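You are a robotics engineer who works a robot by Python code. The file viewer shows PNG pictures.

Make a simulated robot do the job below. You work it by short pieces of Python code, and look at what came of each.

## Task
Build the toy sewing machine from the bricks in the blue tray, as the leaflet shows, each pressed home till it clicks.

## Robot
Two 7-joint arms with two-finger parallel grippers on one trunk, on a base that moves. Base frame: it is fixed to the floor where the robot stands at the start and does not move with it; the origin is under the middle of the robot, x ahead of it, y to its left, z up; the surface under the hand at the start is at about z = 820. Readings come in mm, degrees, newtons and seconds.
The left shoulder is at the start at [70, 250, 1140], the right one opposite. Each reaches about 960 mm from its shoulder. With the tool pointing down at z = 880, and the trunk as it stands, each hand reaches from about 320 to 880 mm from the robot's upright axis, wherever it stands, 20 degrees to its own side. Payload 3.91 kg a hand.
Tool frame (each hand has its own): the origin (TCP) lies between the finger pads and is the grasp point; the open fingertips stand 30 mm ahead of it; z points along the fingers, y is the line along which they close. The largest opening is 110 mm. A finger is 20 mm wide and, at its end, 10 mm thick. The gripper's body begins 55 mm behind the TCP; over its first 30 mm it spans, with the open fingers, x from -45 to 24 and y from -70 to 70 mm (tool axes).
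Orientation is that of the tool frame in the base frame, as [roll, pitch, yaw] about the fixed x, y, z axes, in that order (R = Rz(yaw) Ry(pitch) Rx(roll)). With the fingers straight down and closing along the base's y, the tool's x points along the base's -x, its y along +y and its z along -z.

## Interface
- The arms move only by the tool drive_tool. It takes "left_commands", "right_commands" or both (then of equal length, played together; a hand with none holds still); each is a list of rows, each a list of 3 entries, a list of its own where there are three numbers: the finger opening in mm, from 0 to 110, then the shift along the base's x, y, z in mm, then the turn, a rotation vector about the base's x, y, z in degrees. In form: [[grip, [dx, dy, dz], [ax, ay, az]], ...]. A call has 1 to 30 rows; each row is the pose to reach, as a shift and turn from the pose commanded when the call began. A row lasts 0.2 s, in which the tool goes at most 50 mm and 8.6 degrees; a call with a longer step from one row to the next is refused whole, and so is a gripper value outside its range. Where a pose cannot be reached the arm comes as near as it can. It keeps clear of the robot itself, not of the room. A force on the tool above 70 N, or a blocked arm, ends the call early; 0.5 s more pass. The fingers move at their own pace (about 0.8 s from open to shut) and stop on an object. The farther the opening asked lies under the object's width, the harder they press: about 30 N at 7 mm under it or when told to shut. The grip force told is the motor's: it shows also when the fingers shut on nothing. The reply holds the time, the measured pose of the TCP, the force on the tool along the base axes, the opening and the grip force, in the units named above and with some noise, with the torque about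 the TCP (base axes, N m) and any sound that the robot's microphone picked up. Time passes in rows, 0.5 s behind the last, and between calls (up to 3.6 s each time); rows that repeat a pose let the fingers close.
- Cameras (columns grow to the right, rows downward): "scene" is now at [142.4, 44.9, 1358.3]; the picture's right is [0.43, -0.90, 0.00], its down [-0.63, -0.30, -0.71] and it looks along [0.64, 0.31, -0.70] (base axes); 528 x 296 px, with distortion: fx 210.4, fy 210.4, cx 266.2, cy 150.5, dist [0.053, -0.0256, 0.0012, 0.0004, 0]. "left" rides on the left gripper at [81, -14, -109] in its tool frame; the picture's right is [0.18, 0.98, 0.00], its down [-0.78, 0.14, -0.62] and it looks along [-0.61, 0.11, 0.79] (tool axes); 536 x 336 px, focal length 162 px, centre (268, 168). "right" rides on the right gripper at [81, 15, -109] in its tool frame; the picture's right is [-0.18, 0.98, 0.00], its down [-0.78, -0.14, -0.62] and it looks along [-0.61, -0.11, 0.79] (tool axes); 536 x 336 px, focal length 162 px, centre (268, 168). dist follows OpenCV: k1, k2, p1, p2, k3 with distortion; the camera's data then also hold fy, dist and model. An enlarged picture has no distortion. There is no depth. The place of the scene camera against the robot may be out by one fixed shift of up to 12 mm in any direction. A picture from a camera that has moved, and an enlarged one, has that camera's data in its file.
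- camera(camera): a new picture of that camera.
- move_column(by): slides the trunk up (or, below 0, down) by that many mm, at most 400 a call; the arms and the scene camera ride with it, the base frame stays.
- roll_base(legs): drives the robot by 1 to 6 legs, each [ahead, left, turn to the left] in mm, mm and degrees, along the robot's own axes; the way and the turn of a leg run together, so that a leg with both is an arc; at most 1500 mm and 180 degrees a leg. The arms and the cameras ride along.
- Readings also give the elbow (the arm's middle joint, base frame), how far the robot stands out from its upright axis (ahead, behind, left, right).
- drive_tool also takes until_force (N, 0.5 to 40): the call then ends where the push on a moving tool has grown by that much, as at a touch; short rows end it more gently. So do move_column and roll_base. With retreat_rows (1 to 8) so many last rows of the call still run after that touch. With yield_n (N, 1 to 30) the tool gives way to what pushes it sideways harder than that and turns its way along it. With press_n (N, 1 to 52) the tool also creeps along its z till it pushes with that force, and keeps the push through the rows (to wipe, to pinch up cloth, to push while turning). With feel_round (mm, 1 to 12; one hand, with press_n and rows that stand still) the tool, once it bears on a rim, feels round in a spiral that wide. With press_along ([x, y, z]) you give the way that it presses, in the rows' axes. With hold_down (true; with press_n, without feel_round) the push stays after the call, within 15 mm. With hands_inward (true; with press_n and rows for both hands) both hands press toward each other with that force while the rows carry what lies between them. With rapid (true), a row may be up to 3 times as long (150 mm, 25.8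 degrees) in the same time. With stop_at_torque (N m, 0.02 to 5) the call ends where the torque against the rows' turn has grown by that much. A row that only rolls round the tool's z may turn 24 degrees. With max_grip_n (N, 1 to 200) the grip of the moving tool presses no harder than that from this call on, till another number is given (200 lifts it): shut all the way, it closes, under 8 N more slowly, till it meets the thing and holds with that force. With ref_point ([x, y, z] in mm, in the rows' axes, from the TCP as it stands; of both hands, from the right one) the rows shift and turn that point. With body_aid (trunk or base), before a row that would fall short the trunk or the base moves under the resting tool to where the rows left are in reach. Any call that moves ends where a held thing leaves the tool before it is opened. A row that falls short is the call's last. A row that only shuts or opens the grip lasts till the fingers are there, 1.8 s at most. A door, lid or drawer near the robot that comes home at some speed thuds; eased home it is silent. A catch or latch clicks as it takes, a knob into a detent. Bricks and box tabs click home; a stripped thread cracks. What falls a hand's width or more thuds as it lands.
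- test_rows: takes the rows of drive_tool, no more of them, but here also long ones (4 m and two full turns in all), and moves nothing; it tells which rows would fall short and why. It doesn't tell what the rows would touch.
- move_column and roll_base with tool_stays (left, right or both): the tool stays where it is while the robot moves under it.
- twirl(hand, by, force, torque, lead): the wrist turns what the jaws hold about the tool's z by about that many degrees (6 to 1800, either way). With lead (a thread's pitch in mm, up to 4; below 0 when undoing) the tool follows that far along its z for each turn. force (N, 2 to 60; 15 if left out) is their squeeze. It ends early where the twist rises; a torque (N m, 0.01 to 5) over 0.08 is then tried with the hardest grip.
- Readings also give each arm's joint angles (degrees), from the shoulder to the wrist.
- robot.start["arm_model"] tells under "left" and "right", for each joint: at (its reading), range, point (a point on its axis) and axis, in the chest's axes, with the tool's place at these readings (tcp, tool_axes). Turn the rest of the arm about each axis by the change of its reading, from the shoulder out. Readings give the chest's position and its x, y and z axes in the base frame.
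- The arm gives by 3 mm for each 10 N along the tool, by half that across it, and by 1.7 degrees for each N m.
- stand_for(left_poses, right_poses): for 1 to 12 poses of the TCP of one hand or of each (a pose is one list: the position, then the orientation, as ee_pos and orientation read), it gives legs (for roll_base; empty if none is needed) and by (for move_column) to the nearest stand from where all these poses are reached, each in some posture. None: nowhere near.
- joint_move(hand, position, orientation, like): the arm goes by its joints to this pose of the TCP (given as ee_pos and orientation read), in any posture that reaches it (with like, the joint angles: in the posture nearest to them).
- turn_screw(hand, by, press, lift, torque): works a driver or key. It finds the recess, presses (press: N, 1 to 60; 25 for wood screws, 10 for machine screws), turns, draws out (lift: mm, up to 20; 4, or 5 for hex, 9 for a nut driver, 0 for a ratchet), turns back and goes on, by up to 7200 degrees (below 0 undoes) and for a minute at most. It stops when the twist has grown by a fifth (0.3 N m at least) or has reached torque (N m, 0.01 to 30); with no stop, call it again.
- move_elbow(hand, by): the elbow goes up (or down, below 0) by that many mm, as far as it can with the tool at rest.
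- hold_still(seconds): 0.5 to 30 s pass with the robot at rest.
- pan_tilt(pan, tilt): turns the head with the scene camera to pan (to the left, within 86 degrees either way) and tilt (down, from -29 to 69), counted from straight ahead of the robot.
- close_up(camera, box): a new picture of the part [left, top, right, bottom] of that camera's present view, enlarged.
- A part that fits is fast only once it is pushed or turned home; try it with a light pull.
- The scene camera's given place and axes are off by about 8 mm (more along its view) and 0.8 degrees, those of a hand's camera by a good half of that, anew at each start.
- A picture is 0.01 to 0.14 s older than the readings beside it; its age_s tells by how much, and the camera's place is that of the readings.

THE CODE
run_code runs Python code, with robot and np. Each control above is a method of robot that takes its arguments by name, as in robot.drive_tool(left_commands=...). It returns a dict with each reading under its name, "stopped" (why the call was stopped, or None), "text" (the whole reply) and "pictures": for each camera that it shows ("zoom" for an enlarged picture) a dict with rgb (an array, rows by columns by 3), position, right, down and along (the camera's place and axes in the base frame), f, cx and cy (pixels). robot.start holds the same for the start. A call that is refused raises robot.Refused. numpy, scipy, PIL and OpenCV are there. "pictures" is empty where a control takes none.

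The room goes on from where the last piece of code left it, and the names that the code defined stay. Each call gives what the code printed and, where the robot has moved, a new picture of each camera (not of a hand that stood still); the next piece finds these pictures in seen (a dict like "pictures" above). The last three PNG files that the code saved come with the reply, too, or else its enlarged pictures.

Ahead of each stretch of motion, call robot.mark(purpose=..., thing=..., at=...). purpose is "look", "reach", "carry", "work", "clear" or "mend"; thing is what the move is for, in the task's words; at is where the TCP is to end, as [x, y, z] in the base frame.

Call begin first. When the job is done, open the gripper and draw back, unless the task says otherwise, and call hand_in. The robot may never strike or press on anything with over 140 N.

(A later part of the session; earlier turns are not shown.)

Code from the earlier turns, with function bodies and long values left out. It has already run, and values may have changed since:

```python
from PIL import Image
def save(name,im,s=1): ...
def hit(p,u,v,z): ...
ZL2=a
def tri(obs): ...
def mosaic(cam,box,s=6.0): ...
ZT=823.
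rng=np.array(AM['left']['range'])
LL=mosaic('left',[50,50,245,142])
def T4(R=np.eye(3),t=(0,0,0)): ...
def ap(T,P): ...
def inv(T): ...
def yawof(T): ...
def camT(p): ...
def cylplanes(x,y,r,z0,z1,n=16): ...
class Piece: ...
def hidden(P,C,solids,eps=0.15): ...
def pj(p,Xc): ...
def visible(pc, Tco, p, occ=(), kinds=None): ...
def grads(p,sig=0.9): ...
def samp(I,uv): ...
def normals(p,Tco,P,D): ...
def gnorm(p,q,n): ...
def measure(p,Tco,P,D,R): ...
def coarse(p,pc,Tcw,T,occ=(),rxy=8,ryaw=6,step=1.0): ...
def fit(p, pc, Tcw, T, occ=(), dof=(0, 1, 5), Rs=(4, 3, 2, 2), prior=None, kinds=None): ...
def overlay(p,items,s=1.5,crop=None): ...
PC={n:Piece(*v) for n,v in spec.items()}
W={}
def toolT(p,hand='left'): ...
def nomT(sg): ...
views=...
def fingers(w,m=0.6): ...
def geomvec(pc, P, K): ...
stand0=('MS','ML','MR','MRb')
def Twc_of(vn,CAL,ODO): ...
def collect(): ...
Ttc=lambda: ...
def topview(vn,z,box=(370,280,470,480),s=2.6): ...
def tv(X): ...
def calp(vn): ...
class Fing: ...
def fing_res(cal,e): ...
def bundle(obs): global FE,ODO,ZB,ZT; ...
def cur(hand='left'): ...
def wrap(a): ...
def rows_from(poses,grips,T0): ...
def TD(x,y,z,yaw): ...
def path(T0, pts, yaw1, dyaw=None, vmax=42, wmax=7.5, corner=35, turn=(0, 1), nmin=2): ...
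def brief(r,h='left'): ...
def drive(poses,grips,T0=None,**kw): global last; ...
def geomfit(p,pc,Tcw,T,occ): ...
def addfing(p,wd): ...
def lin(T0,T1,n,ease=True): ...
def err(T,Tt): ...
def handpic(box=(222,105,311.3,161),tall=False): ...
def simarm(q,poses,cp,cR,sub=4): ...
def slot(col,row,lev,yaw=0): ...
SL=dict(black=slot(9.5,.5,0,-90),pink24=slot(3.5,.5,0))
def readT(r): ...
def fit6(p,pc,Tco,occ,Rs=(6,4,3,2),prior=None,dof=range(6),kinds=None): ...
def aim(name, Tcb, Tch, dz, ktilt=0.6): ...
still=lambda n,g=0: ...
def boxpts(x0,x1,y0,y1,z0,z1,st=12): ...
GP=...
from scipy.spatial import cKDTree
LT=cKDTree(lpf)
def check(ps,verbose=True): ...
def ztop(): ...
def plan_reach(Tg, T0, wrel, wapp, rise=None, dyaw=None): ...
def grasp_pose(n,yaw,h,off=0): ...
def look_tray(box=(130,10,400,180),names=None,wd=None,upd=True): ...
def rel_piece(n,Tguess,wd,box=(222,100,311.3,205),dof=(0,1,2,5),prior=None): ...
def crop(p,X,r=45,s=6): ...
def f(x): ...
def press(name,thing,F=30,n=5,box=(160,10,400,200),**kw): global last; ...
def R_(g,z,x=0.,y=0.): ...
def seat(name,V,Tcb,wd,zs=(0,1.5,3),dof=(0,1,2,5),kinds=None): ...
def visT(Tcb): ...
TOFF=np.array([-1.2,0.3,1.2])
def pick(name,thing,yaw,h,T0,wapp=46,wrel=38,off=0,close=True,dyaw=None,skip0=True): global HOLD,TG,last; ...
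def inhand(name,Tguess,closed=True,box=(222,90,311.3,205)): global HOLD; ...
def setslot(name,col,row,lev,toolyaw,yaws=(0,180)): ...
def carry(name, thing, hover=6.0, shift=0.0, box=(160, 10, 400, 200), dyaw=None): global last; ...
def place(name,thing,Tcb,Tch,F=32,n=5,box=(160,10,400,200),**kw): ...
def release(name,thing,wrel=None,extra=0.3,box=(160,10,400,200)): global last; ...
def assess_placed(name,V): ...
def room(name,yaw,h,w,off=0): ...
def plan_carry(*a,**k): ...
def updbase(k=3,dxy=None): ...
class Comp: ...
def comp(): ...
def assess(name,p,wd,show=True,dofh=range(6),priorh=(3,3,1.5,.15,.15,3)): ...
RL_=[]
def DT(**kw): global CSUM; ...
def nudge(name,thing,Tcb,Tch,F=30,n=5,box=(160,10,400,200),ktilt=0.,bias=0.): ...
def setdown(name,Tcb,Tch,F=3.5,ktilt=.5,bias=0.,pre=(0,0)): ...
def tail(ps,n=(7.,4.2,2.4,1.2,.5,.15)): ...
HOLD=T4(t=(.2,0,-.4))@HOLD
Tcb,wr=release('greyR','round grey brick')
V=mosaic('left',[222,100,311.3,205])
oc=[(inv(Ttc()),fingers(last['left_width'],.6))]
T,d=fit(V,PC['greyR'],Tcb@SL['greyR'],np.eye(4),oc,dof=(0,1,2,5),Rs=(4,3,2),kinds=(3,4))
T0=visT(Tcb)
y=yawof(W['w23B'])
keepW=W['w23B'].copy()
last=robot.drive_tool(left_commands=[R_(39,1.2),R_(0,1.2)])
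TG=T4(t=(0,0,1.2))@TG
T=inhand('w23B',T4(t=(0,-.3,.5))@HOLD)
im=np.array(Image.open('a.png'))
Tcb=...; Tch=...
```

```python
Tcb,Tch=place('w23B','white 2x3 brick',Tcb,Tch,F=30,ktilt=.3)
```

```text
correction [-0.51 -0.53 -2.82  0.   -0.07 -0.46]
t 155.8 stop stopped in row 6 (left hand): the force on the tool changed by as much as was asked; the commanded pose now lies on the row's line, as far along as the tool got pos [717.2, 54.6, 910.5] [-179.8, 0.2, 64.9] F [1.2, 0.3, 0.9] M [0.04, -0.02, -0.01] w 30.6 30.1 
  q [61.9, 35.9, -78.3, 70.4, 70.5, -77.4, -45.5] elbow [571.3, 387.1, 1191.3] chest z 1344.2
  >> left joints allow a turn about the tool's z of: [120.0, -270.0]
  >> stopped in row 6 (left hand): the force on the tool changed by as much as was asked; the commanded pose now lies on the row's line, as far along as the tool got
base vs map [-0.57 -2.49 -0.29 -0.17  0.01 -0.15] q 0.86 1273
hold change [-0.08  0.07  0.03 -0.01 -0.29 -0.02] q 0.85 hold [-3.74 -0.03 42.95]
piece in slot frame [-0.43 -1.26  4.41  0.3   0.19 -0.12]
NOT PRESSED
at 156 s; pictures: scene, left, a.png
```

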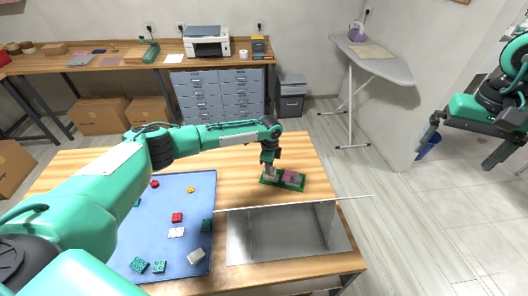

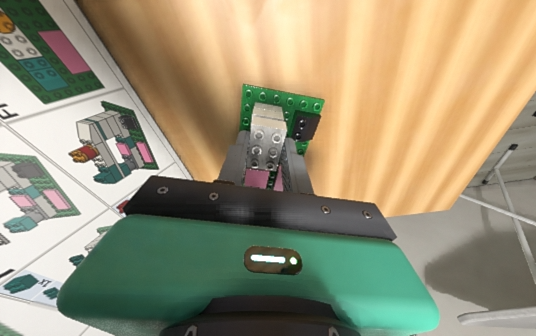

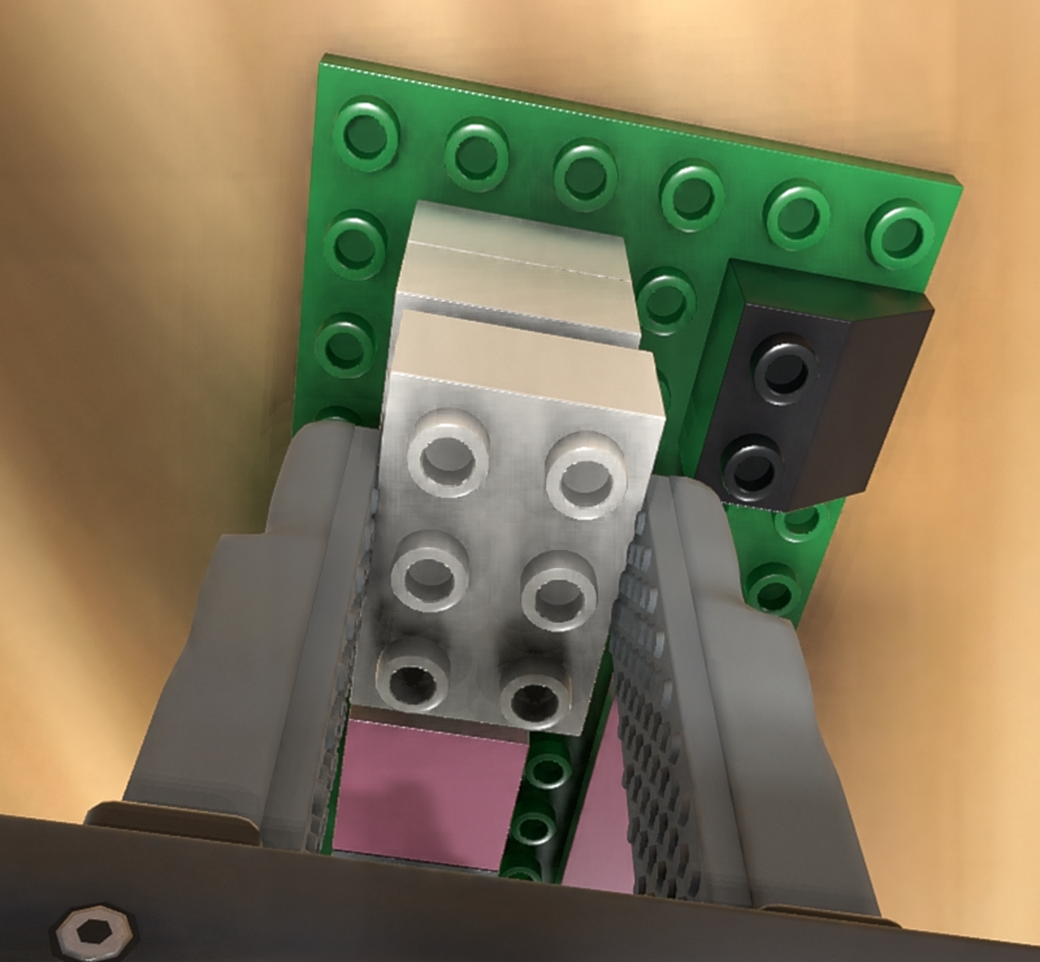

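```python
Tcb,Tch=nudge('w23B','white 2x3 brick',Tcb,Tch,F=30)
c0=np.array(RL_[0]['left_ee_pos'])-RL_[0]['c']
for r in RL_: print(r['t'],(np.array(r['left_ee_pos'])-r['c']-c0)[:2],r['chest position'],np.array(r['chest axes'][2][:2])*1000,r['robot x, y, heading'],'S' if r['stopped'] else '',round(r['left_contact_force'][2]),round(r['left_ee_pos'][1]))
```

```text
correction [-0.97  0.93  0.7   0.   -0.    0.12]
t 157.5 stop stopped in row 6 (left hand): the force on the tool changed by as much as was asked; the commanded pose now lies on the row's line, as far along as the tool got pos [716.9, 58.1, 910.7] [-179.8, 0.3, 64.9] F [0.0, 0.6, 0.2] M [-0.03, 0.0, 0.0] w 30.6 30.0 
  q [61.7, 36.2, -78.1, 70.8, 70.4, -77.4, -45.5] elbow [575.1, 391.5, 1188.8] chest z 1344.2
  >> left joints allow a turn about the tool's z of: [120.0, -270.0]
  >> stopped in row 6 (left hand): the force on the tool changed by as much as was asked; the commanded pose now lies on the row's line, as far along as the tool got
base vs map [-0.65 -0.61  0.03 -0.13  0.05 -0.16] q 0.85 1271
hold change [ 0.01  0.03 -0.08  0.03 -0.23 -0.07] q 0.86 hold [-3.65 -0.06 42.84]
piece in slot frame [ 0.98 -0.29  4.38  0.29  0.26 -0.06]
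NOT PRESSED
98.2 [0. 0.] [4.9, 215.7, 1342.9] [ 3.6 -2.9] [-0.4, 217.0, -35.0] S 1 -45
99.4 [ 0.5 -1. ] [-0.3, 217.3, 1342.0] [ 0.1 -0.8] [-0.5, 217.1, -35.0]  32 -46
100.5 [ 0.1 -0.6] [5.0, 214.7, 1342.9] [ 3.6 -2.8] [-0.4, 216.9, -35.0]  0 -46
104.7 [-0.35 -0.16] [4.2, 216.7, 1344.0] [ 2.5 -1. ] [-0.5, 217.0, -35.0]  9 421
108.9 [-0.89 -1.59] [5.3, 214.8, 1344.0] [ 3.7 -2.6] [-0.4, 217.0, -35.0]  -1 -9
110.7 [-0.27 -0.34] [5.5, 214.6, 1343.9] [ 3.8 -2.7] [-0.4, 217.0, -35.0] S -1 -10
111.8 [1.03 0.86] [1.2, 217.4, 1343.6] [ 0.7 -1. ] [-0.5, 217.1, -35.0]  28 -8
112.9 [ 0.53 -0.84] [4.2, 215.3, 1343.5] [ 3.7 -2.7] [-0.4, 216.9, -35.0]  0 -10
118.3 [ 1.03 -0.61] [4.4, 218.5, 1345.0] [ 3.1 -0.7] [-0.4, 217.0, -35.0]  0 542
123.0 [ 0.79 -1.44] [4.8, 215.5, 1342.9] [ 3.8 -2.4] [-0.4, 217.0, -35.0]  0 57
124.7 [-1.59 -1.59] [4.7, 215.6, 1342.9] [ 3.7 -2.4] [-0.4, 217.0, -35.0] S 0 56
126.3 [-0.92 -2.15] [4.6, 215.6, 1342.9] [ 3.7 -2.4] [-0.4, 217.0, -35.0] S 1 56
127.5 [ 0.28 -0.65] [1.6, 217.3, 1342.9] [ 0.2 -1.1] [-0.5, 217.0, -35.0]  30 57
128.7 [-1.02 -1.45] [4.7, 215.2, 1342.0] [ 3.8 -2.3] [-0.4, 216.9, -35.0]  0 56
134.3 [ 0.97 -3.28] [4.2, 218.2, 1341.1] [ 3.2 -0.5] [-0.4, 217.0, -35.0]  1 680
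140.5 [-1.25 -1.52] [5.2, 215.4, 1342.0] [ 3.6 -2.9] [-0.4, 217.0, -35.0]  0 -53
142.2 [ 0.27 -0.48] [5.7, 214.3, 1343.1] [ 3.6 -2.8] [-0.4, 217.0, -35.0] S 0 -52
143.4 [ 0.67 -1.08] [1.4, 218.1, 1344.1] [ 0.5 -0.9] [-0.5, 217.1, -35.0]  30 -52
144.5 [-0.53 -2.38] [4.5, 214.5, 1344.8] [ 3.5 -2.8] [-0.4, 216.9, -35.0]  0 -54
148.3 [-0.76 -1.54] [4.2, 216.8, 1342.5] [ 3.3 -1.4] [-0.4, 217.0, -35.0]  2 317
149.6 [-0.46 -1.64] [4.6, 216.8, 1342.4] [ 3.6 -1.4] [-0.4, 217.0, -35.0]  0 317
154.1 [-0.49 -1.54] [4.4, 216.0, 1344.2] [ 3.8 -2.4] [-0.4, 217.0, -35.0]  0 57
155.8 [ 0.21 -3.71] [4.4, 215.9, 1344.2] [ 3.7 -2.4] [-0.4, 217.0, -35.0] S 1 55
157.5 [ 0.88 -1.13] [4.4, 216.0, 1344.2] [ 3.8 -2.4] [-0.4, 217.0, -35.0] S 0 58
at 157 s; pictures: scene, a.png
```

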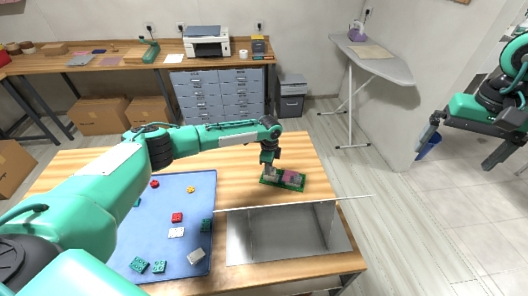

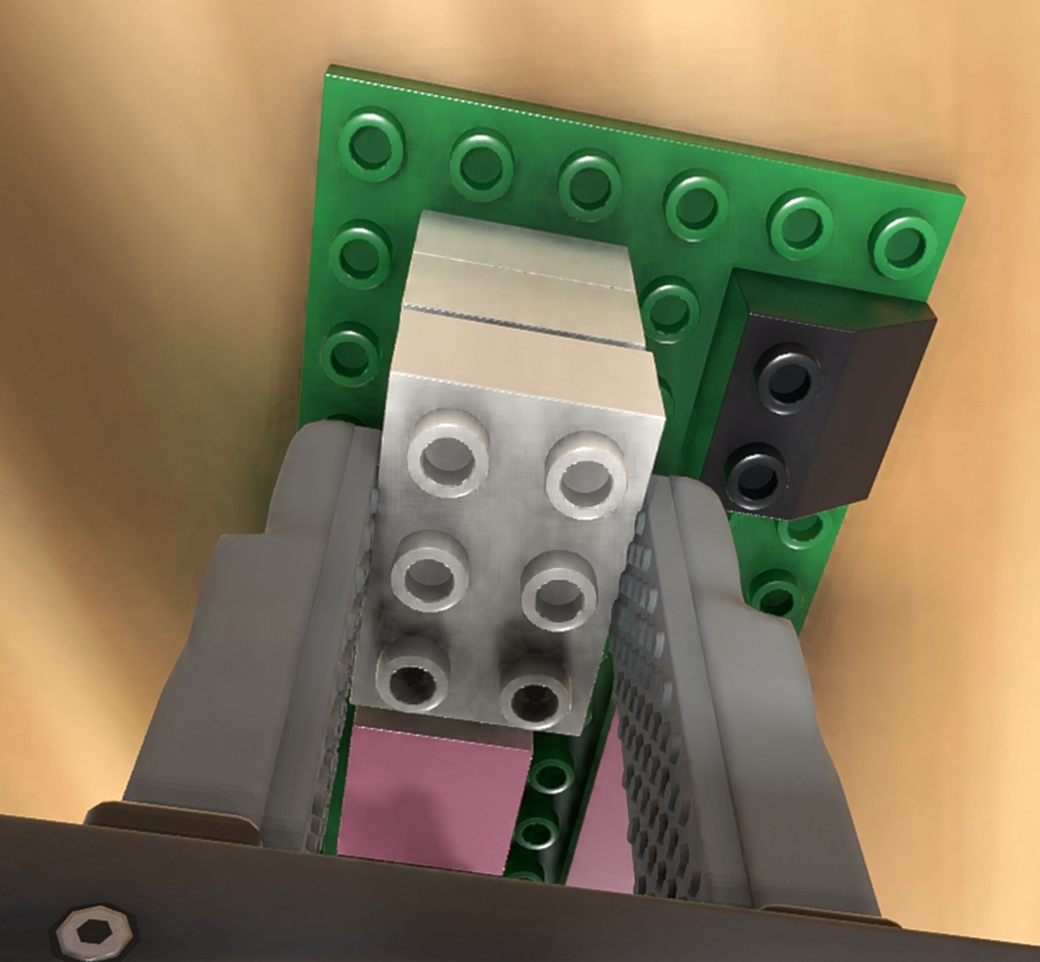

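```python
def slidein(name,thing,Tcb,Tch,F=30,n=5,box=(160,10,400,200),over=.6):
    global last
    e=err(inv(Tcb@SL[name])@Tch,np.eye(4));Tw,Ta=aim(name,Tcb,Tch,e[2],0);c=err(Ta,Tw);d=c[:2];L=np.linalg.norm(d);u=d/L
    rows=[[0.,[float(x) for x in np.r_[u*s,0]],[0.,0.,float(c[5])]] for s in(L*.5,L,L+over,L+over*.5)]
    robot.mark(purpose='work',thing=thing+' (ease onto the studs)',at=[float(x) for x in last['left_ee_pos']])
    last=robot.drive_tool(left_commands=rows,press_n=4);brief(last)
    V=mosaic('left',box);Tcb,Tch=assess(name,V,last['left_width'],show=False);e=err(inv(Tcb@SL[name])@Tch,np.eye(4))
    save('a.png',V['rgb'][400:1140,250:1050],1.3)
    if np.hypot(e[0],e[1])<.6 and e[2]<3.95 and abs(e[5])<1.5: return press(name,thing,F,n,box)
    print('NOT PRESSED');return Tcb,Tch
Tcb,Tch=slidein('w23B','white 2x3 brick',Tcb,Tch)
```

```text
t 158.4 stop None pos [716.2, 56.8, 910.0] [-179.9, 0.2, 64.9] F [1.5, 0.2, 4.2] M [0.01, -0.07, 0.0] w 30.6 29.7 
  q [61.6, 36.1, -78.2, 70.9, 70.2, -77.3, -45.2] elbow [571.3, 389.4, 1186.8] chest z 1344.3
  >> left joints allow a turn about the tool's z of: [120.0, -270.0]
base vs map [-0.67 -1.19  0.1  -0.16  0.09 -0.22] q 0.84 1276
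hold change [-0.01  0.05 -0.05 -0.   -0.25 -0.07] q 0.86 hold [-3.67 -0.05 42.86]
piece in slot frame [ 0.04  0.01  3.61  0.12  0.13 -0.  ]
t 159.7 stop None pos [715.1, 57.1, 906.8] [180.0, 0.2, 64.9] F [-1.7, 8.3, 31.4] M [0.17, 0.04, -0.07] w 30.6 30.3 
  q [61.3, 35.4, -78.0, 69.4, 70.0, -76.9, -46.0] elbow [569.8, 388.1, 1186.5] chest z 1345.0
  >> left joints allow a turn about the tool's z of: [120.0, -270.0]
  >> heard: click
base vs map [-1.83 -0.82  0.38 -0.21  0.16 -0.24] q 0.84 1301
hold change [-0.01  0.01 -0.08  0.09 -0.18 -0.1 ] q 0.88 hold [-3.66 -0.08 42.84]
piece in slot frame [-0.04 -0.06  0.22  0.08 -0.01  0.05]
at 160 s; pictures: scene, left, a.png
```

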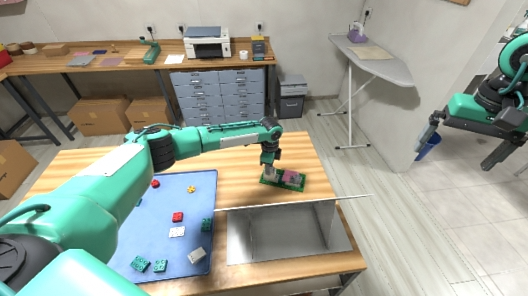

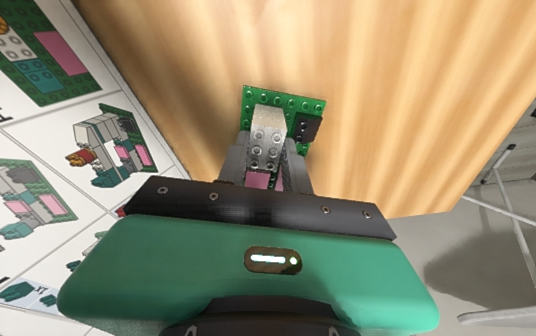

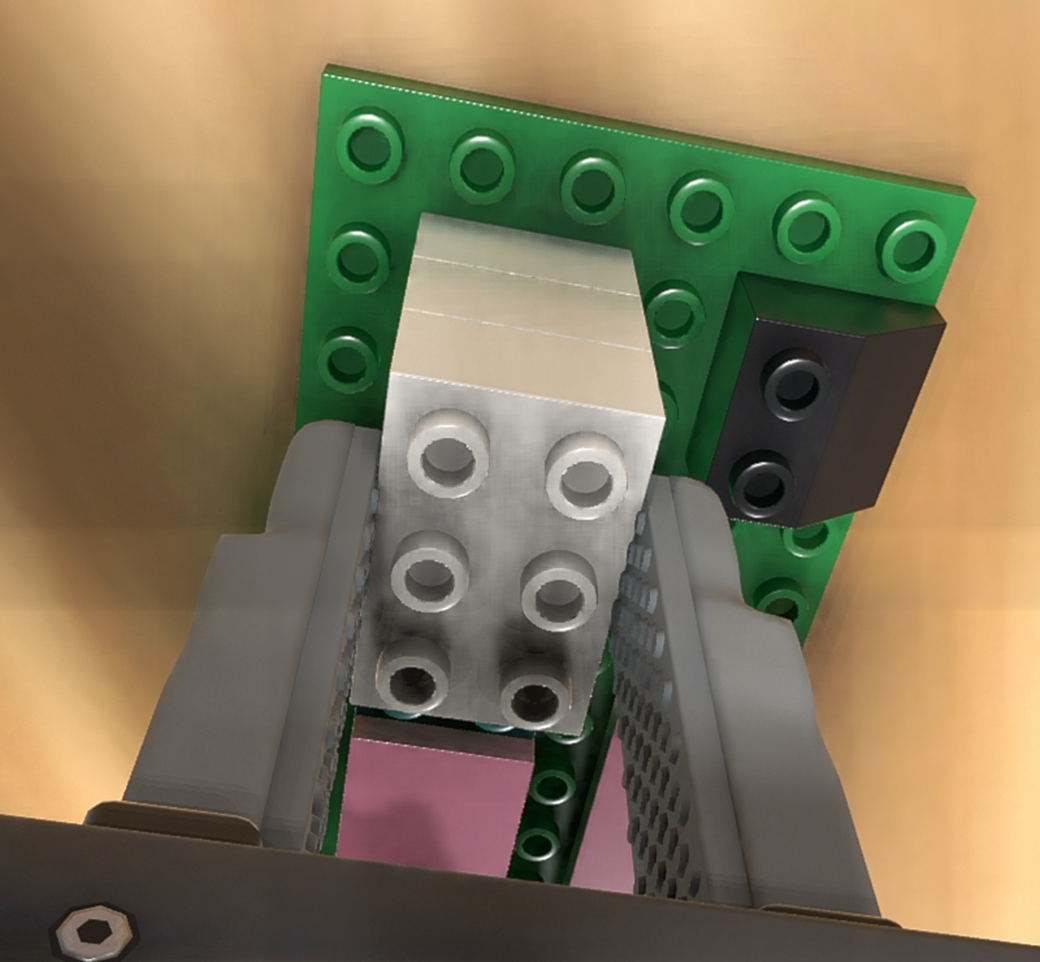

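```python
def tail(ps,n=(3.5,1.2)):
    E=ps[-1];k=len(ps)-1
    while k>0 and ps[k-1][2,3]-E[2,3]<n[0]+3 and np.linalg.norm(ps[k-1][:2,3]-E[:2,3])<1: k-=1
    return ps[:k]+[T4(t=(0,0,z))@E for z in n]+[E]
def place(name,thing,Tcb,Tch,F=32,n=5,box=(160,10,400,200),**kw):
    r=setdown(name,Tcb,Tch,**kw)
    V=mosaic('left',box);Tcb,Tch=assess(name,V,r['left_width'],show=False);e=err(inv(Tcb@SL[name])@Tch,np.eye(4))
    save('a.png',V['rgb'][400:1140,250:1050],1.3);lat=np.hypot(e[0],e[1])
    if r['stopped'] and lat<.6 and e[2]<3.85 and abs(e[5])<1.5: return press(name,thing,F,n,box)
    if r['stopped'] and lat<2.2 and e[2]<4.9 and abs(e[5])<1.5: return slidein(name,thing,Tcb,Tch,F,n,box,over=min(.6,lat))
    print('NOT PRESSED');return Tcb,Tch
Tcb,wr=release('w23B','white 2x3 brick');updbase(4)
T0=visT(Tcb)
y=yawof(W['t22B'])+180
if room('t22B',y,13,42)>5: T=pick('t22B','teal 2x2 brick',y,13,T0,wapp=42,wrel=wr)
```

```text
t 160.9 stop None pos [714.7, 56.2, 907.6] [-179.9, 0.2, 65.0] F [0.5, 0.0, -0.4] M [0.0, -0.01, 0.01] w 38.5 0.0 
  q [61.2, 36.1, -77.8, 71.0, 69.8, -77.3, -45.1] elbow [571.3, 394.3, 1186.3] chest z 1345.0
  >> left joints allow a turn about the tool's z of: [120.0, -270.0]
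base vs map [-1.87 -2.15  0.32 -0.07  0.17 -0.2 ] q 0.84 1895
w23B on its seat [0.14 0.   0.27 0.   0.   0.  ] q 0.91 427
base [704.49  -4.28 818.87] 64.87
t22B 86 room [(np.float64(25.1), 't23'), (np.float64(57.7), 'wp23')]
17 rows; arm clearance 153 gripper clearance 46 joint margins [ 96.  53.  53.  11.  93.  35. 127.] max dq 7 end q [ 30.  90. -94. 128.  39. -45.   2.] [ 442.  701. 1327.]
t 165.0 stop None pos [429.7, 449.2, 863.9] [-179.7, 0.2, 86.4] F [0.2, -1.0, -0.2] M [0.0, 0.0, -0.04] w 30.6 29.8 
  q [25.6, 89.9, -88.8, 128.3, 39.3, -45.4, 1.9] elbow [439.0, 705.5, 1327.5] chest z 1344.8
  >> left joints allow a turn about the tool's z of: [170.0, -170.0]
reading - aim [ 1.79 -0.22 -1.62 -0.18  0.31 -0.06]
t22B in tool [ 0.69 -0.02 43.06] [ 179.92   -0.2  -179.73] q 0.73 vs plan [ 0.69 -0.02  0.06]
at 165 s; pictures: scene, left, a.png
```

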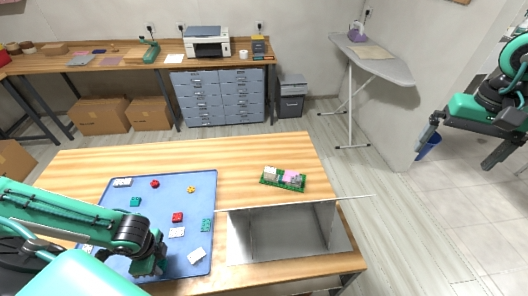

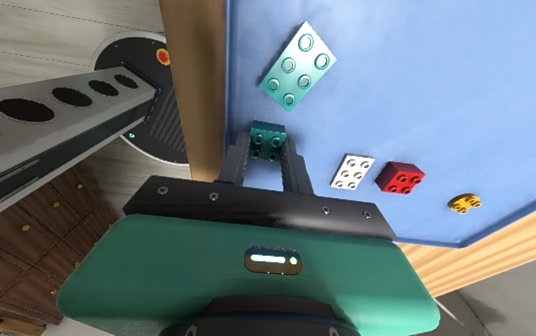

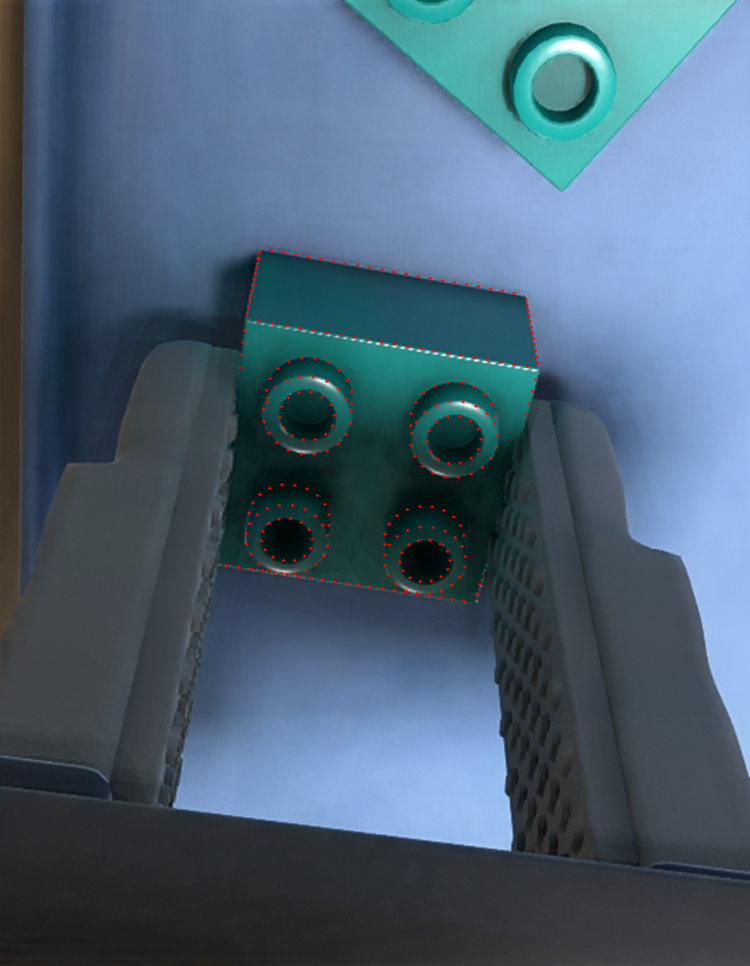

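```python
setslot('t22B',1.5,3.5,7,64.5,yaws=(0,90,180,270))
Tcb,Tch=carry('t22B','teal 2x2 brick',hover=5)
```

```text
21 rows; arm clearance 140 gripper clearance 51 joint margins [ 92.  44.  59.  11.  93.  30. 132.] max dq 7 end q [ 62.  21. -74.  63.  65. -82. -40.] [ 549.  292. 1172.]
t 170.2 stop None pos [662.5, -55.5, 921.7] [179.9, 0.1, 65.4] F [0.1, 0.6, 0.3] M [-0.02, -0.02, 0.01] w 30.6 30.1 
  q [63.5, 22.7, -77.8, 65.1, 67.1, -80.8, -37.8] elbow [557.7, 298.2, 1177.4] chest z 1345.4
  >> left joints allow a turn about the tool's z of: [130.0, -220.0]
base vs map [-0.83 -0.06 -0.22 -0.1   0.12  0.06] q 0.81 2283
hold change [ 0.39 -0.03 -0.63 -0.02 -0.04 -0.09] q 0.79 hold [ 1.07 -0.06 42.43]
piece in slot frame [-1.07  0.34  9.24  0.11  0.21  0.3 ]
vision - aim [ 0.5   0.32 -0.79 -0.04 -0.17  0.21]
at 170 s; pictures: scene, left, a.png
```

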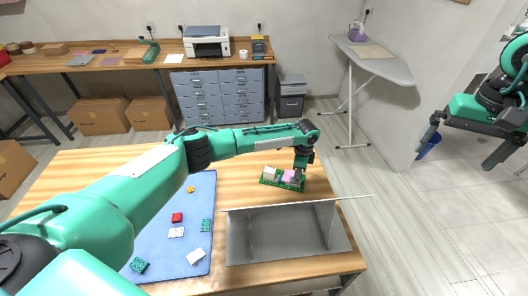

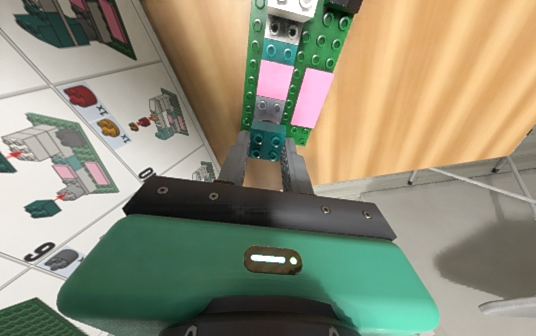

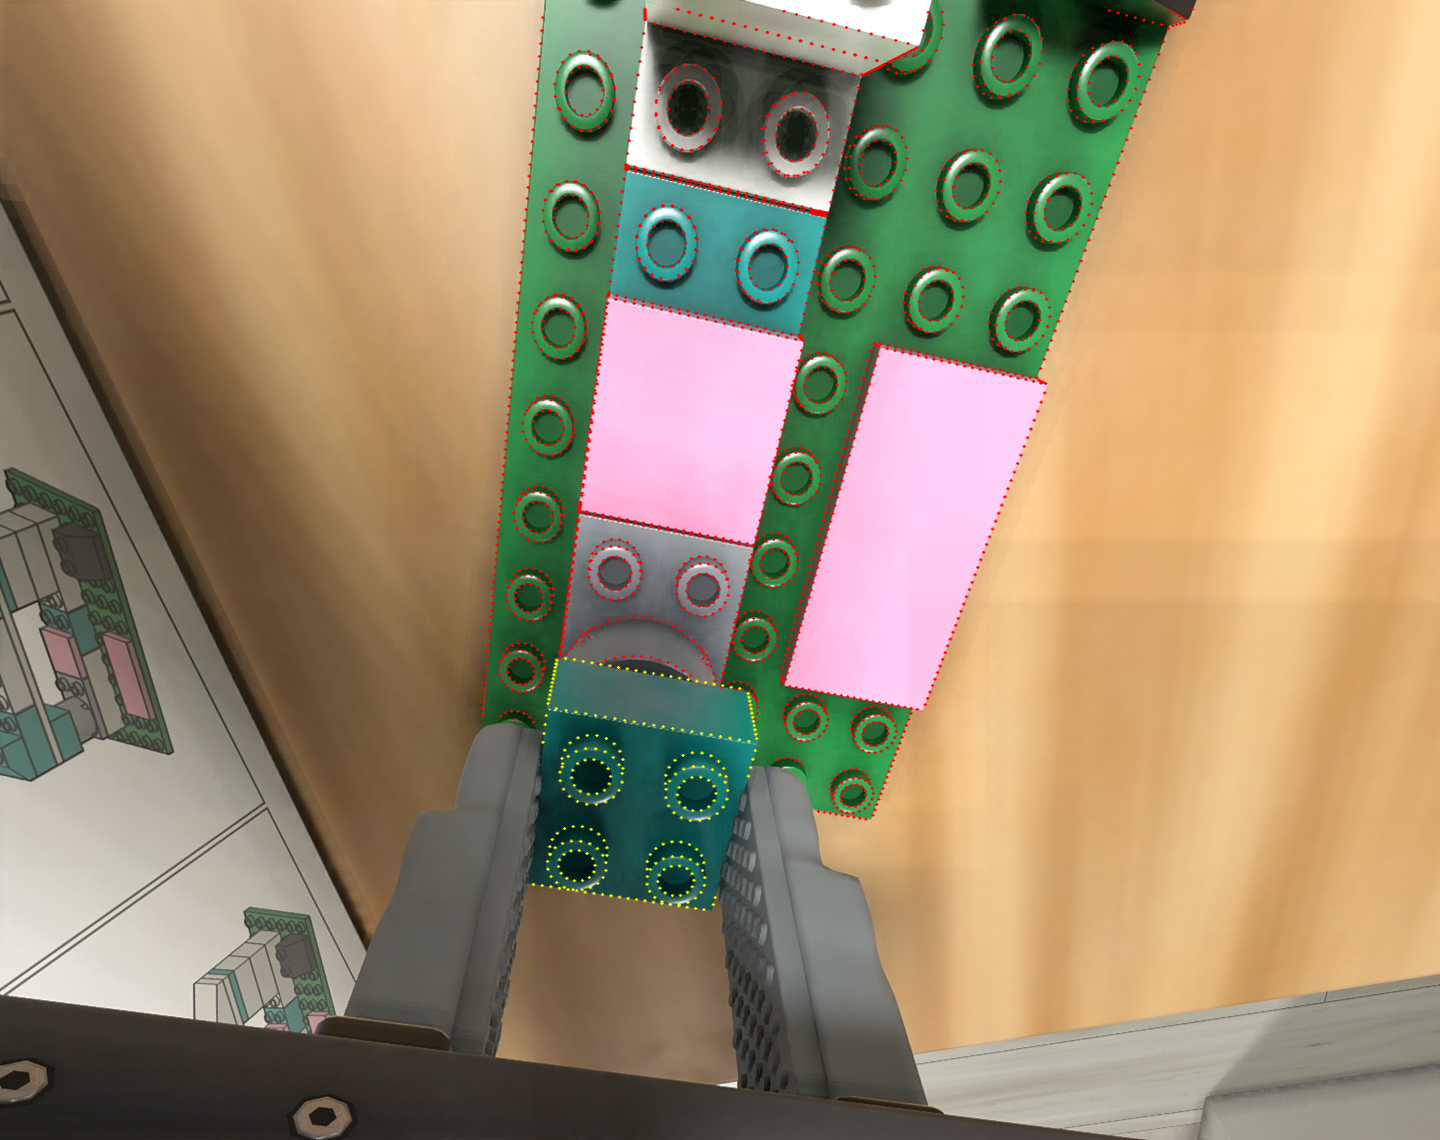

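```python
Tcb,Tch=place('t22B','teal 2x2 brick',Tcb,Tch,F=28,ktilt=.3,bias=.2)
```

```text
correction [-0.65 -0.61 -2.44 -0.04  0.06 -0.3 ]
t 171.8 stop stopped in row 5 (left hand): the force on the tool changed by as much as was asked; the commanded pose now lies on the row's line, as far along as the tool got pos [661.1, -56.2, 916.5] [-180.0, 0.2, 64.8] F [-1.4, 0.5, 1.2] M [-0.04, -0.01, 0.0] w 30.6 29.9 
  q [63.1, 22.4, -77.8, 64.4, 66.9, -80.4, -38.6] elbow [556.0, 297.0, 1175.3] chest z 1345.4
  >> left joints allow a turn about the tool's z of: [130.0, -250.0]
  >> stopped in row 5 (left hand): the force on the tool changed by as much as was asked; the commanded pose now lies on the row's line, as far along as the tool got
base vs map [-1.8  -0.79 -0.27 -0.16  0.18 -0.02] q 0.81 2154
hold change [ 0.38 -0.05 -0.62  0.   -0.06 -0.07] q 0.77 hold [ 1.07 -0.07 42.44]
piece in slot frame [-0.74 -0.06  3.98  0.02  0.17 -0.24]
t 172.8 stop None pos [662.5, -57.0, 915.6] [-179.9, 0.2, 64.8] F [-0.7, 0.7, 3.4] M [0.01, 0.02, -0.01] w 30.6 30.0 
  q [63.1, 22.2, -77.8, 64.0, 66.9, -80.3, -38.7] elbow [557.0, 295.9, 1178.6] chest z 1345.4
  >> left joints allow a turn about the tool's z of: [130.0, -250.0]
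base vs map [-0.08 -0.73 -0.18 -0.12  0.21 -0.07] q 0.79 2107
hold change [ 0.41 -0.06 -0.66  0.01 -0.05 -0.07] q 0.8 hold [ 1.1  -0.08 42.4 ]
piece in slot frame [ 0.13 -0.07  3.04 -0.04  0.15 -0.2 ]
t 174.0 stop None pos [660.9, -57.6, 912.2] [-179.9, -0.1, 65.0] F [0.0, 4.0, 29.2] M [0.25, 0.14, 0.0] w 30.6 29.9 
  q [62.8, 21.5, -77.7, 62.5, 66.7, -80.0, -39.5] elbow [553.4, 291.3, 1175.4] chest z 1344.0
  >> left joints allow a turn about the tool's z of: [130.0, -250.0]
  >> heard: click
base vs map [-1.74 -0.79 -0.04  0.06  0.18  0.11] q 0.8 2072
hold change [ 0.34 -0.05 -0.64  0.05 -0.07 -0.13] q 0.79 hold [ 1.03 -0.07 42.43]
piece in slot frame [ 0.21 -0.01 -0.33 -0.04  0.26 -0.12]
at 174 s; pictures: scene, left, a.png
```

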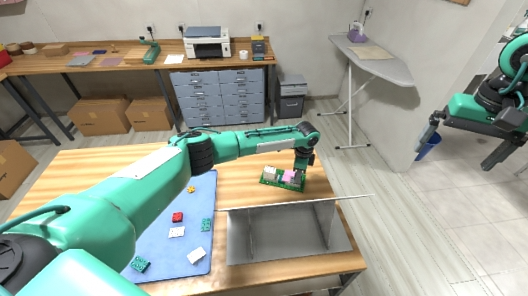

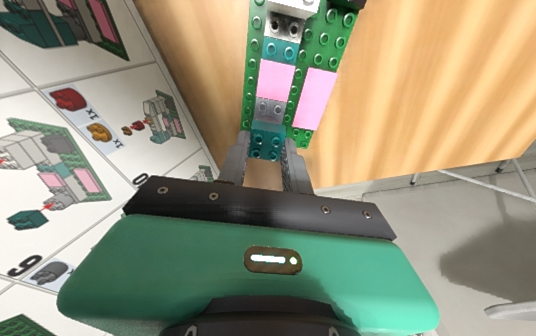

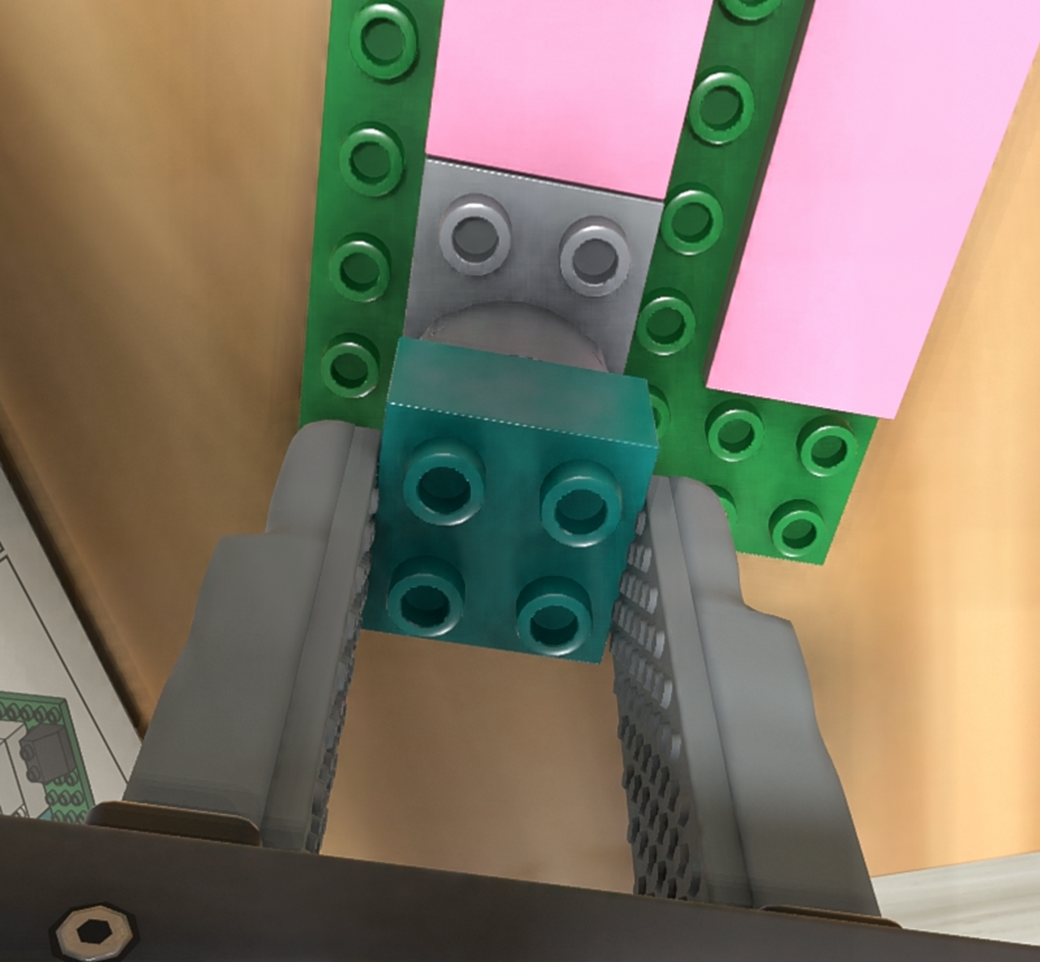

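```python
Tcb,wr=release('t22B','teal 2x2 brick');updbase(4)
views['LL']=(LL,'left');views['ZL2']=(ZL2,'left');stand0=stand0+('ZL2',)
print(tri([(calp('LL'),1047/1.3,52/1.3),(calp('MS'),967/1.3,279/1.3),(calp('ZL2'),533/2,453/2),(calp('MS2'),1190/1.4,383/1.4)]))
print(hit(calp('LL'),1477/1.3,362/1.3,821),hit(calp('ML2'),153/1.2,692/1.2,821))
T0=visT(Tcb);y=yawof(W['tp23'])+90
room('tp23',y,2.6,60,off=2)
Tg=T4(t=TOFF)@grasp_pose('tp23',y,2.6,2);ps,gs=plan_reach(Tg,T0,wr,60);check(ps[1:])
for T in ps[-9:]:
    dd,ii=LT.query(ap(T,GP));k=dd.argmin();print(T[:3,3],round(yawof(T)),round(dd[k]),GP[k])
save('a.png',V['rgb'][:50,:50])
```

```text
t 175.1 stop None pos [661.3, -56.8, 910.1] [-179.9, 0.3, 65.1] F [0.4, -0.3, -0.3] M [0.0, -0.02, 0.03] w 38.6 0.0 
  q [62.6, 22.0, -77.5, 63.7, 66.5, -80.0, -38.8] elbow [555.5, 293.7, 1174.4] chest z 1343.3
  >> left joints allow a turn about the tool's z of: [130.0, -250.0]
base vs map [-0.75 -0.99 -0.54 -0.12  0.18  0.14] q 0.79 2471
t22B on its seat [ 0.26  0.05 -0.38  0.    0.    0.04] q 0.8 314
base [703.4  -5.1 818.8] 64.91
(array([ 438.43,  247.72, 1081.98]), [np.float64(1.220048762639005), np.float64(0.23958718264759013), np.float64(0.6520908876729209), np.float64(0.9149332924532492)])
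[587.95 239.97 821.  ] [586.93 240.12 821.  ]
tp23 85 room [(np.float64(31.7), 'wslope'), (np.float64(60.3), 'wp23')]
15 rows; arm clearance 104 gripper clearance 19 joint margins [104.  45.  67.  26.  93.  32. 133.] max dq 6 end q [ 38.  72. -80. 113.  57. -61. -12.] [ 492.  634. 1235.]
[666.92 159.68 936.12] 74 79 [-10. -40.  30.]
[668.09 199.84 933.6 ] 76 77 [-10. -40.  30.]
[669.27 240.   931.08] 78 75 [-10. -40.  30.]
[651.25 272.95 926.52] 80 62 [-10. -40.  30.]
[614.76 288.91 920.67] 82 35 [-45. -70. -55.]
[578.21 304.73 914.82] 83 19 [-45. -70. -55.]
[546.37 318.51 899.11] 85 28 [-45.   -23.33 -55.  ]
[543.86 319.59 871.1 ] 85 29 [-45.   0. -55.]
[543.86 319.59 855.12] 85 28 [-45.   0. -55.]
at 175 s; pictures: scene, left, a.png
```

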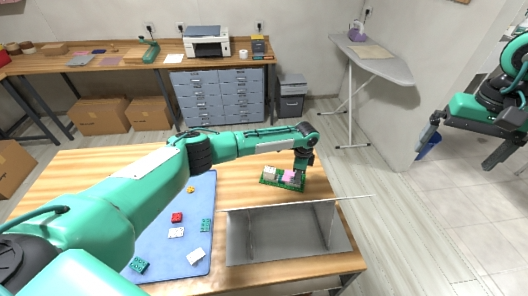

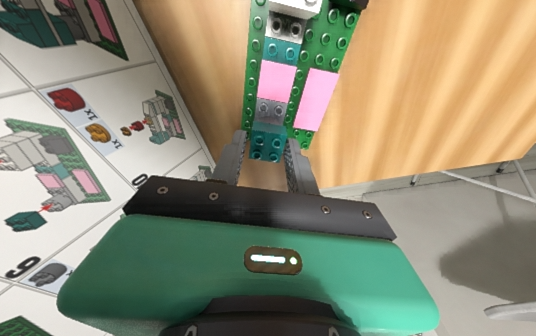

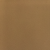

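```python
LEAF=np.array([[438.5,248.5,1083],[417.5,-181,1083],[566,-187,821],[587.5,241,821.]])
lp=np.array([LEAF[0]+(LEAF[1]-LEAF[0])*a+(LEAF[3]-LEAF[0])*b for a in np.linspace(0,1,30) for b in np.linspace(0,1,30)])
lpf=np.array([LEAF[0]+(LEAF[1]-LEAF[0])*a+(LEAF[3]-LEAF[0])*b for a in np.linspace(0,1,90) for b in np.linspace(0,1,60)]);LT=cKDTree(lpf)
VIA=[None];CA=[115]
def check(ps,verbose=True):
    cp=np.array(last['chest position']);cR=np.array(last['chest axes']).T
    o=simarm(last['left_joint angles'],ps,cp,cR,sub=3);Q=np.array([x[0] for x in o])
    marg=np.minimum(Q-rng[:,0],rng[:,1]-Q).min(0);ca=min(x[2] for x in o);cg=min(LT.query(ap(T,GP))[0].min() for T in ps)
    dq=np.abs(np.diff(np.vstack([last['left_joint angles'],Q]),axis=0)).max()
    if verbose: print(len(ps),'rows; arm clearance',round(ca),'gripper clearance',round(cg),'joint margins',marg.round(0),'max dq',round(dq),'end q',Q[-1].round(0),o[-1][1].round(0))
    return ca>CA[0] and cg>20 and marg.min()>2 and len(ps)<=30
def plan_reach(Tg,T0,wrel,wapp,rise=None,dyaw=None):
    z1=max(ztop()+30+14,T0[2,3]+22);z2=ZT+24+30+22;p0,p1=T0[:3,3],Tg[:3,3]
    pts=[[p0[0],p0[1],z1+12]]
    xm=p0[0]+(p1[0]-p0[0])*(250-p0[1])/(p1[1]-p0[1])
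    if VIA[0] is not None: pts+=[[v[0],v[1],(z1+z2)/2+12 if i==0 else z2+12] for i,v in enumerate(VIA[0])]
    elif xm<670: pts.append([670,265,(z1+z2)/2+12])
    pts+=[[p1[0],p1[1],z2+12],p1]
    Ls=np.linalg.norm(np.diff(np.vstack([p0,pts]),axis=0),axis=1);L=Ls.sum()
    ps=path(T0,pts,yawof(Tg),dyaw=dyaw,turn=((Ls[0]+5)/L,1-(Ls[-1]+5)/L),corner=24)
    d=np.array([np.linalg.norm(T[:2,3]-p0[:2]) for T in ps]);g=wrel+(wapp-wrel)*np.clip((d-10)/120,0,1)
    return [T0]+ps,[wrel]+list(g)
def plan_carry(name,T0,hover=6.,flip=None,dyaw=None):
    Tt=W['base']@SL[name]@inv(HOLD);Tt=TD(*Tt[:3,3],yawof(Tt));hv=Tt[:3,3]+[0,0,4.4+hover];hz=HOLD[2,3]
    z1=ZT+24+hz+20;z2=max(ztop()+hz+14,hv[2]+16);p0=T0[:3,3]
    pts=[[p0[0],p0[1],z1+10]]
    xm=p0[0]+(hv[0]-p0[0])*(250-p0[1])/(hv[1]-p0[1]);t0=None
    if VIA[0] is not None: pts+=[[v[0],v[1],max(z1,z2)+10 if i==len(VIA[0])-1 else z1+10] for i,v in enumerate(VIA[0][::-1])]
    elif xm<670: pts.append([670,265,max(z1,z2)+10])
    elif z2>z1+15: pts.append([xm,250,z2+10])
    pts+=[[hv[0],hv[1],z2+10],hv]
    Ls=np.linalg.norm(np.diff(np.vstack([p0,pts]),axis=0),axis=1);L=Ls.sum()
    return tail(path(T0,pts,yawof(Tt),dyaw=dyaw,turn=((Ls[0]+5+TURN0[0])/L,1-(Ls[-1]+5)/L),corner=22)),Tt
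TURN0=[0]
VIA[0]=[(672,322)];CA[0]=100
T=pick('tp23','teal 2x3 plate',y,2.6,T0,wapp=60,wrel=wr,off=2)
```

```text
17 rows; arm clearance 103 gripper clearance 31 joint margins [104.  45.  67.  26.  91.  32. 133.] max dq 8 end q [ 38.  72. -80. 113.  57. -61. -12.] [ 493.  634. 1235.]
t 180.4 stop None pos [547.5, 317.9, 856.2] [-179.8, 0.0, 84.6] F [0.2, 0.7, -0.1] M [-0.01, -0.02, -0.03] w 46.6 30.4 
  q [38.3, 71.9, -79.8, 113.0, 57.9, -61.1, -12.0] elbow [490.5, 633.6, 1237.9] chest z 1345.7
  >> left joints allow a turn about the tool's z of: [160.0, -190.0]
reading - aim [ 3.64 -1.69  1.08  0.02  0.2  -0.04]
tp23 in tool [-2.05 -0.05 34.03] [179.55  -0.22  90.3 ] q 0.87 vs plan [-0.05 -0.05  1.43]
at 180 s; pictures: scene, left, a.png
```

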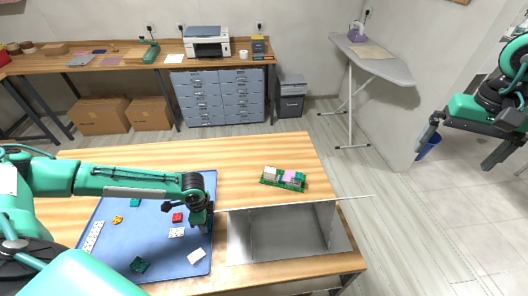

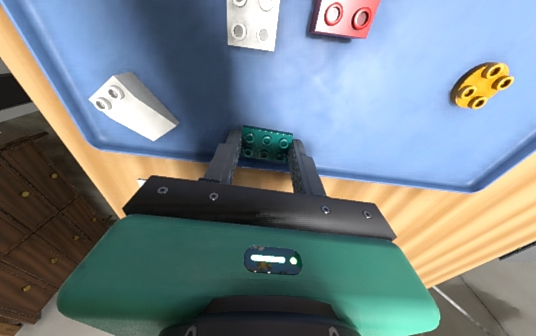

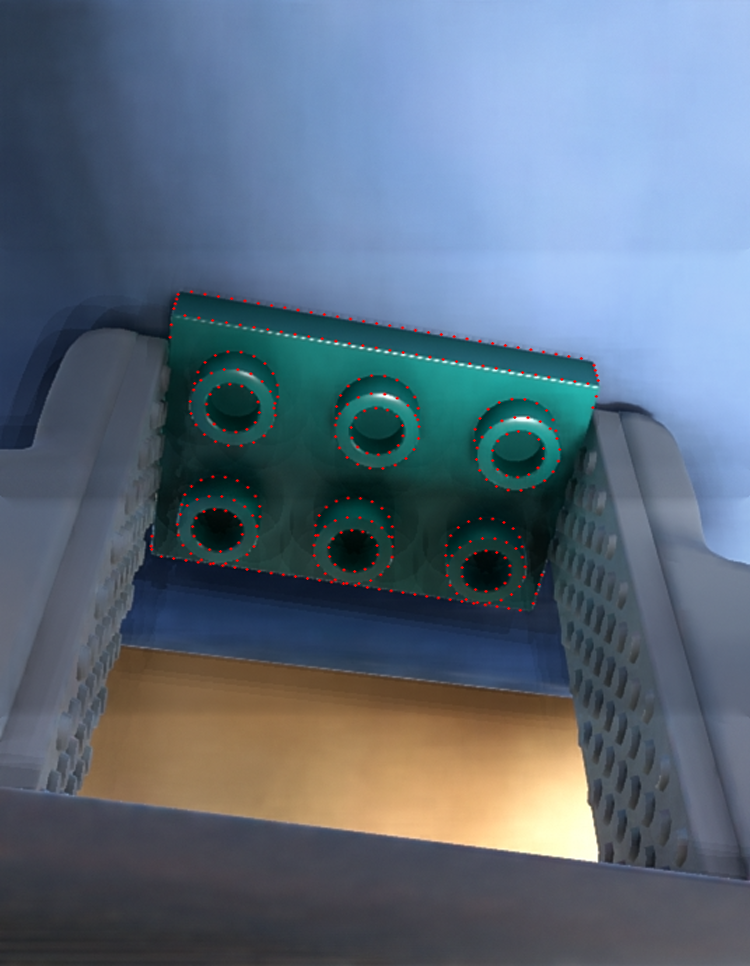

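```python
ZW=mosaic('scene',[150,160,240,240]);save('b.png',ZW,2);lastW=dict(last)
setslot('tp23',9,3.5,9,154.9);TURN0[0]=70
Tcb,Tch=carry('tp23','teal 2x3 plate',hover=5,box=(130,30,400,220));TURN0[0]=0;VIA[0]=None;CA[0]=115
```

```text
17 rows; arm clearance 109 gripper clearance 33 joint margins [105.  58.  68.  26.  90.  30. 127.] max dq 9 end q [ 58.  35. -70.  71.  65. -83.  44.] [ 562.  388. 1172.]
t 184.2 stop None pos [711.1, 52.4, 928.4] [-179.9, 0.1, 155.0] F [-0.5, 0.3, 0.1] M [0.0, -0.01, -0.01] w 46.6 30.2 
  q [57.9, 35.4, -69.1, 73.2, 64.8, -83.4, 44.7] elbow [564.4, 391.1, 1171.1] chest z 1343.2
  >> left joints allow a turn about the tool's z of: [220.0, -180.0]
base vs map [ 1.21  0.37 -0.67 -0.13  0.02  0.15] q 0.78 2616
hold change [-0.28  0.1   0.67 -0.08  0.23 -0.1 ] q 0.8 hold [-2.34  0.05 34.7 ]
piece in slot frame [-1.64 -0.24 11.7  -0.27  0.12 -0.26]
vision - aim [-1.   -1.31  2.96  0.   -0.07 -0.36]
at 184 s; pictures: scene, left, b.png, a.png
```

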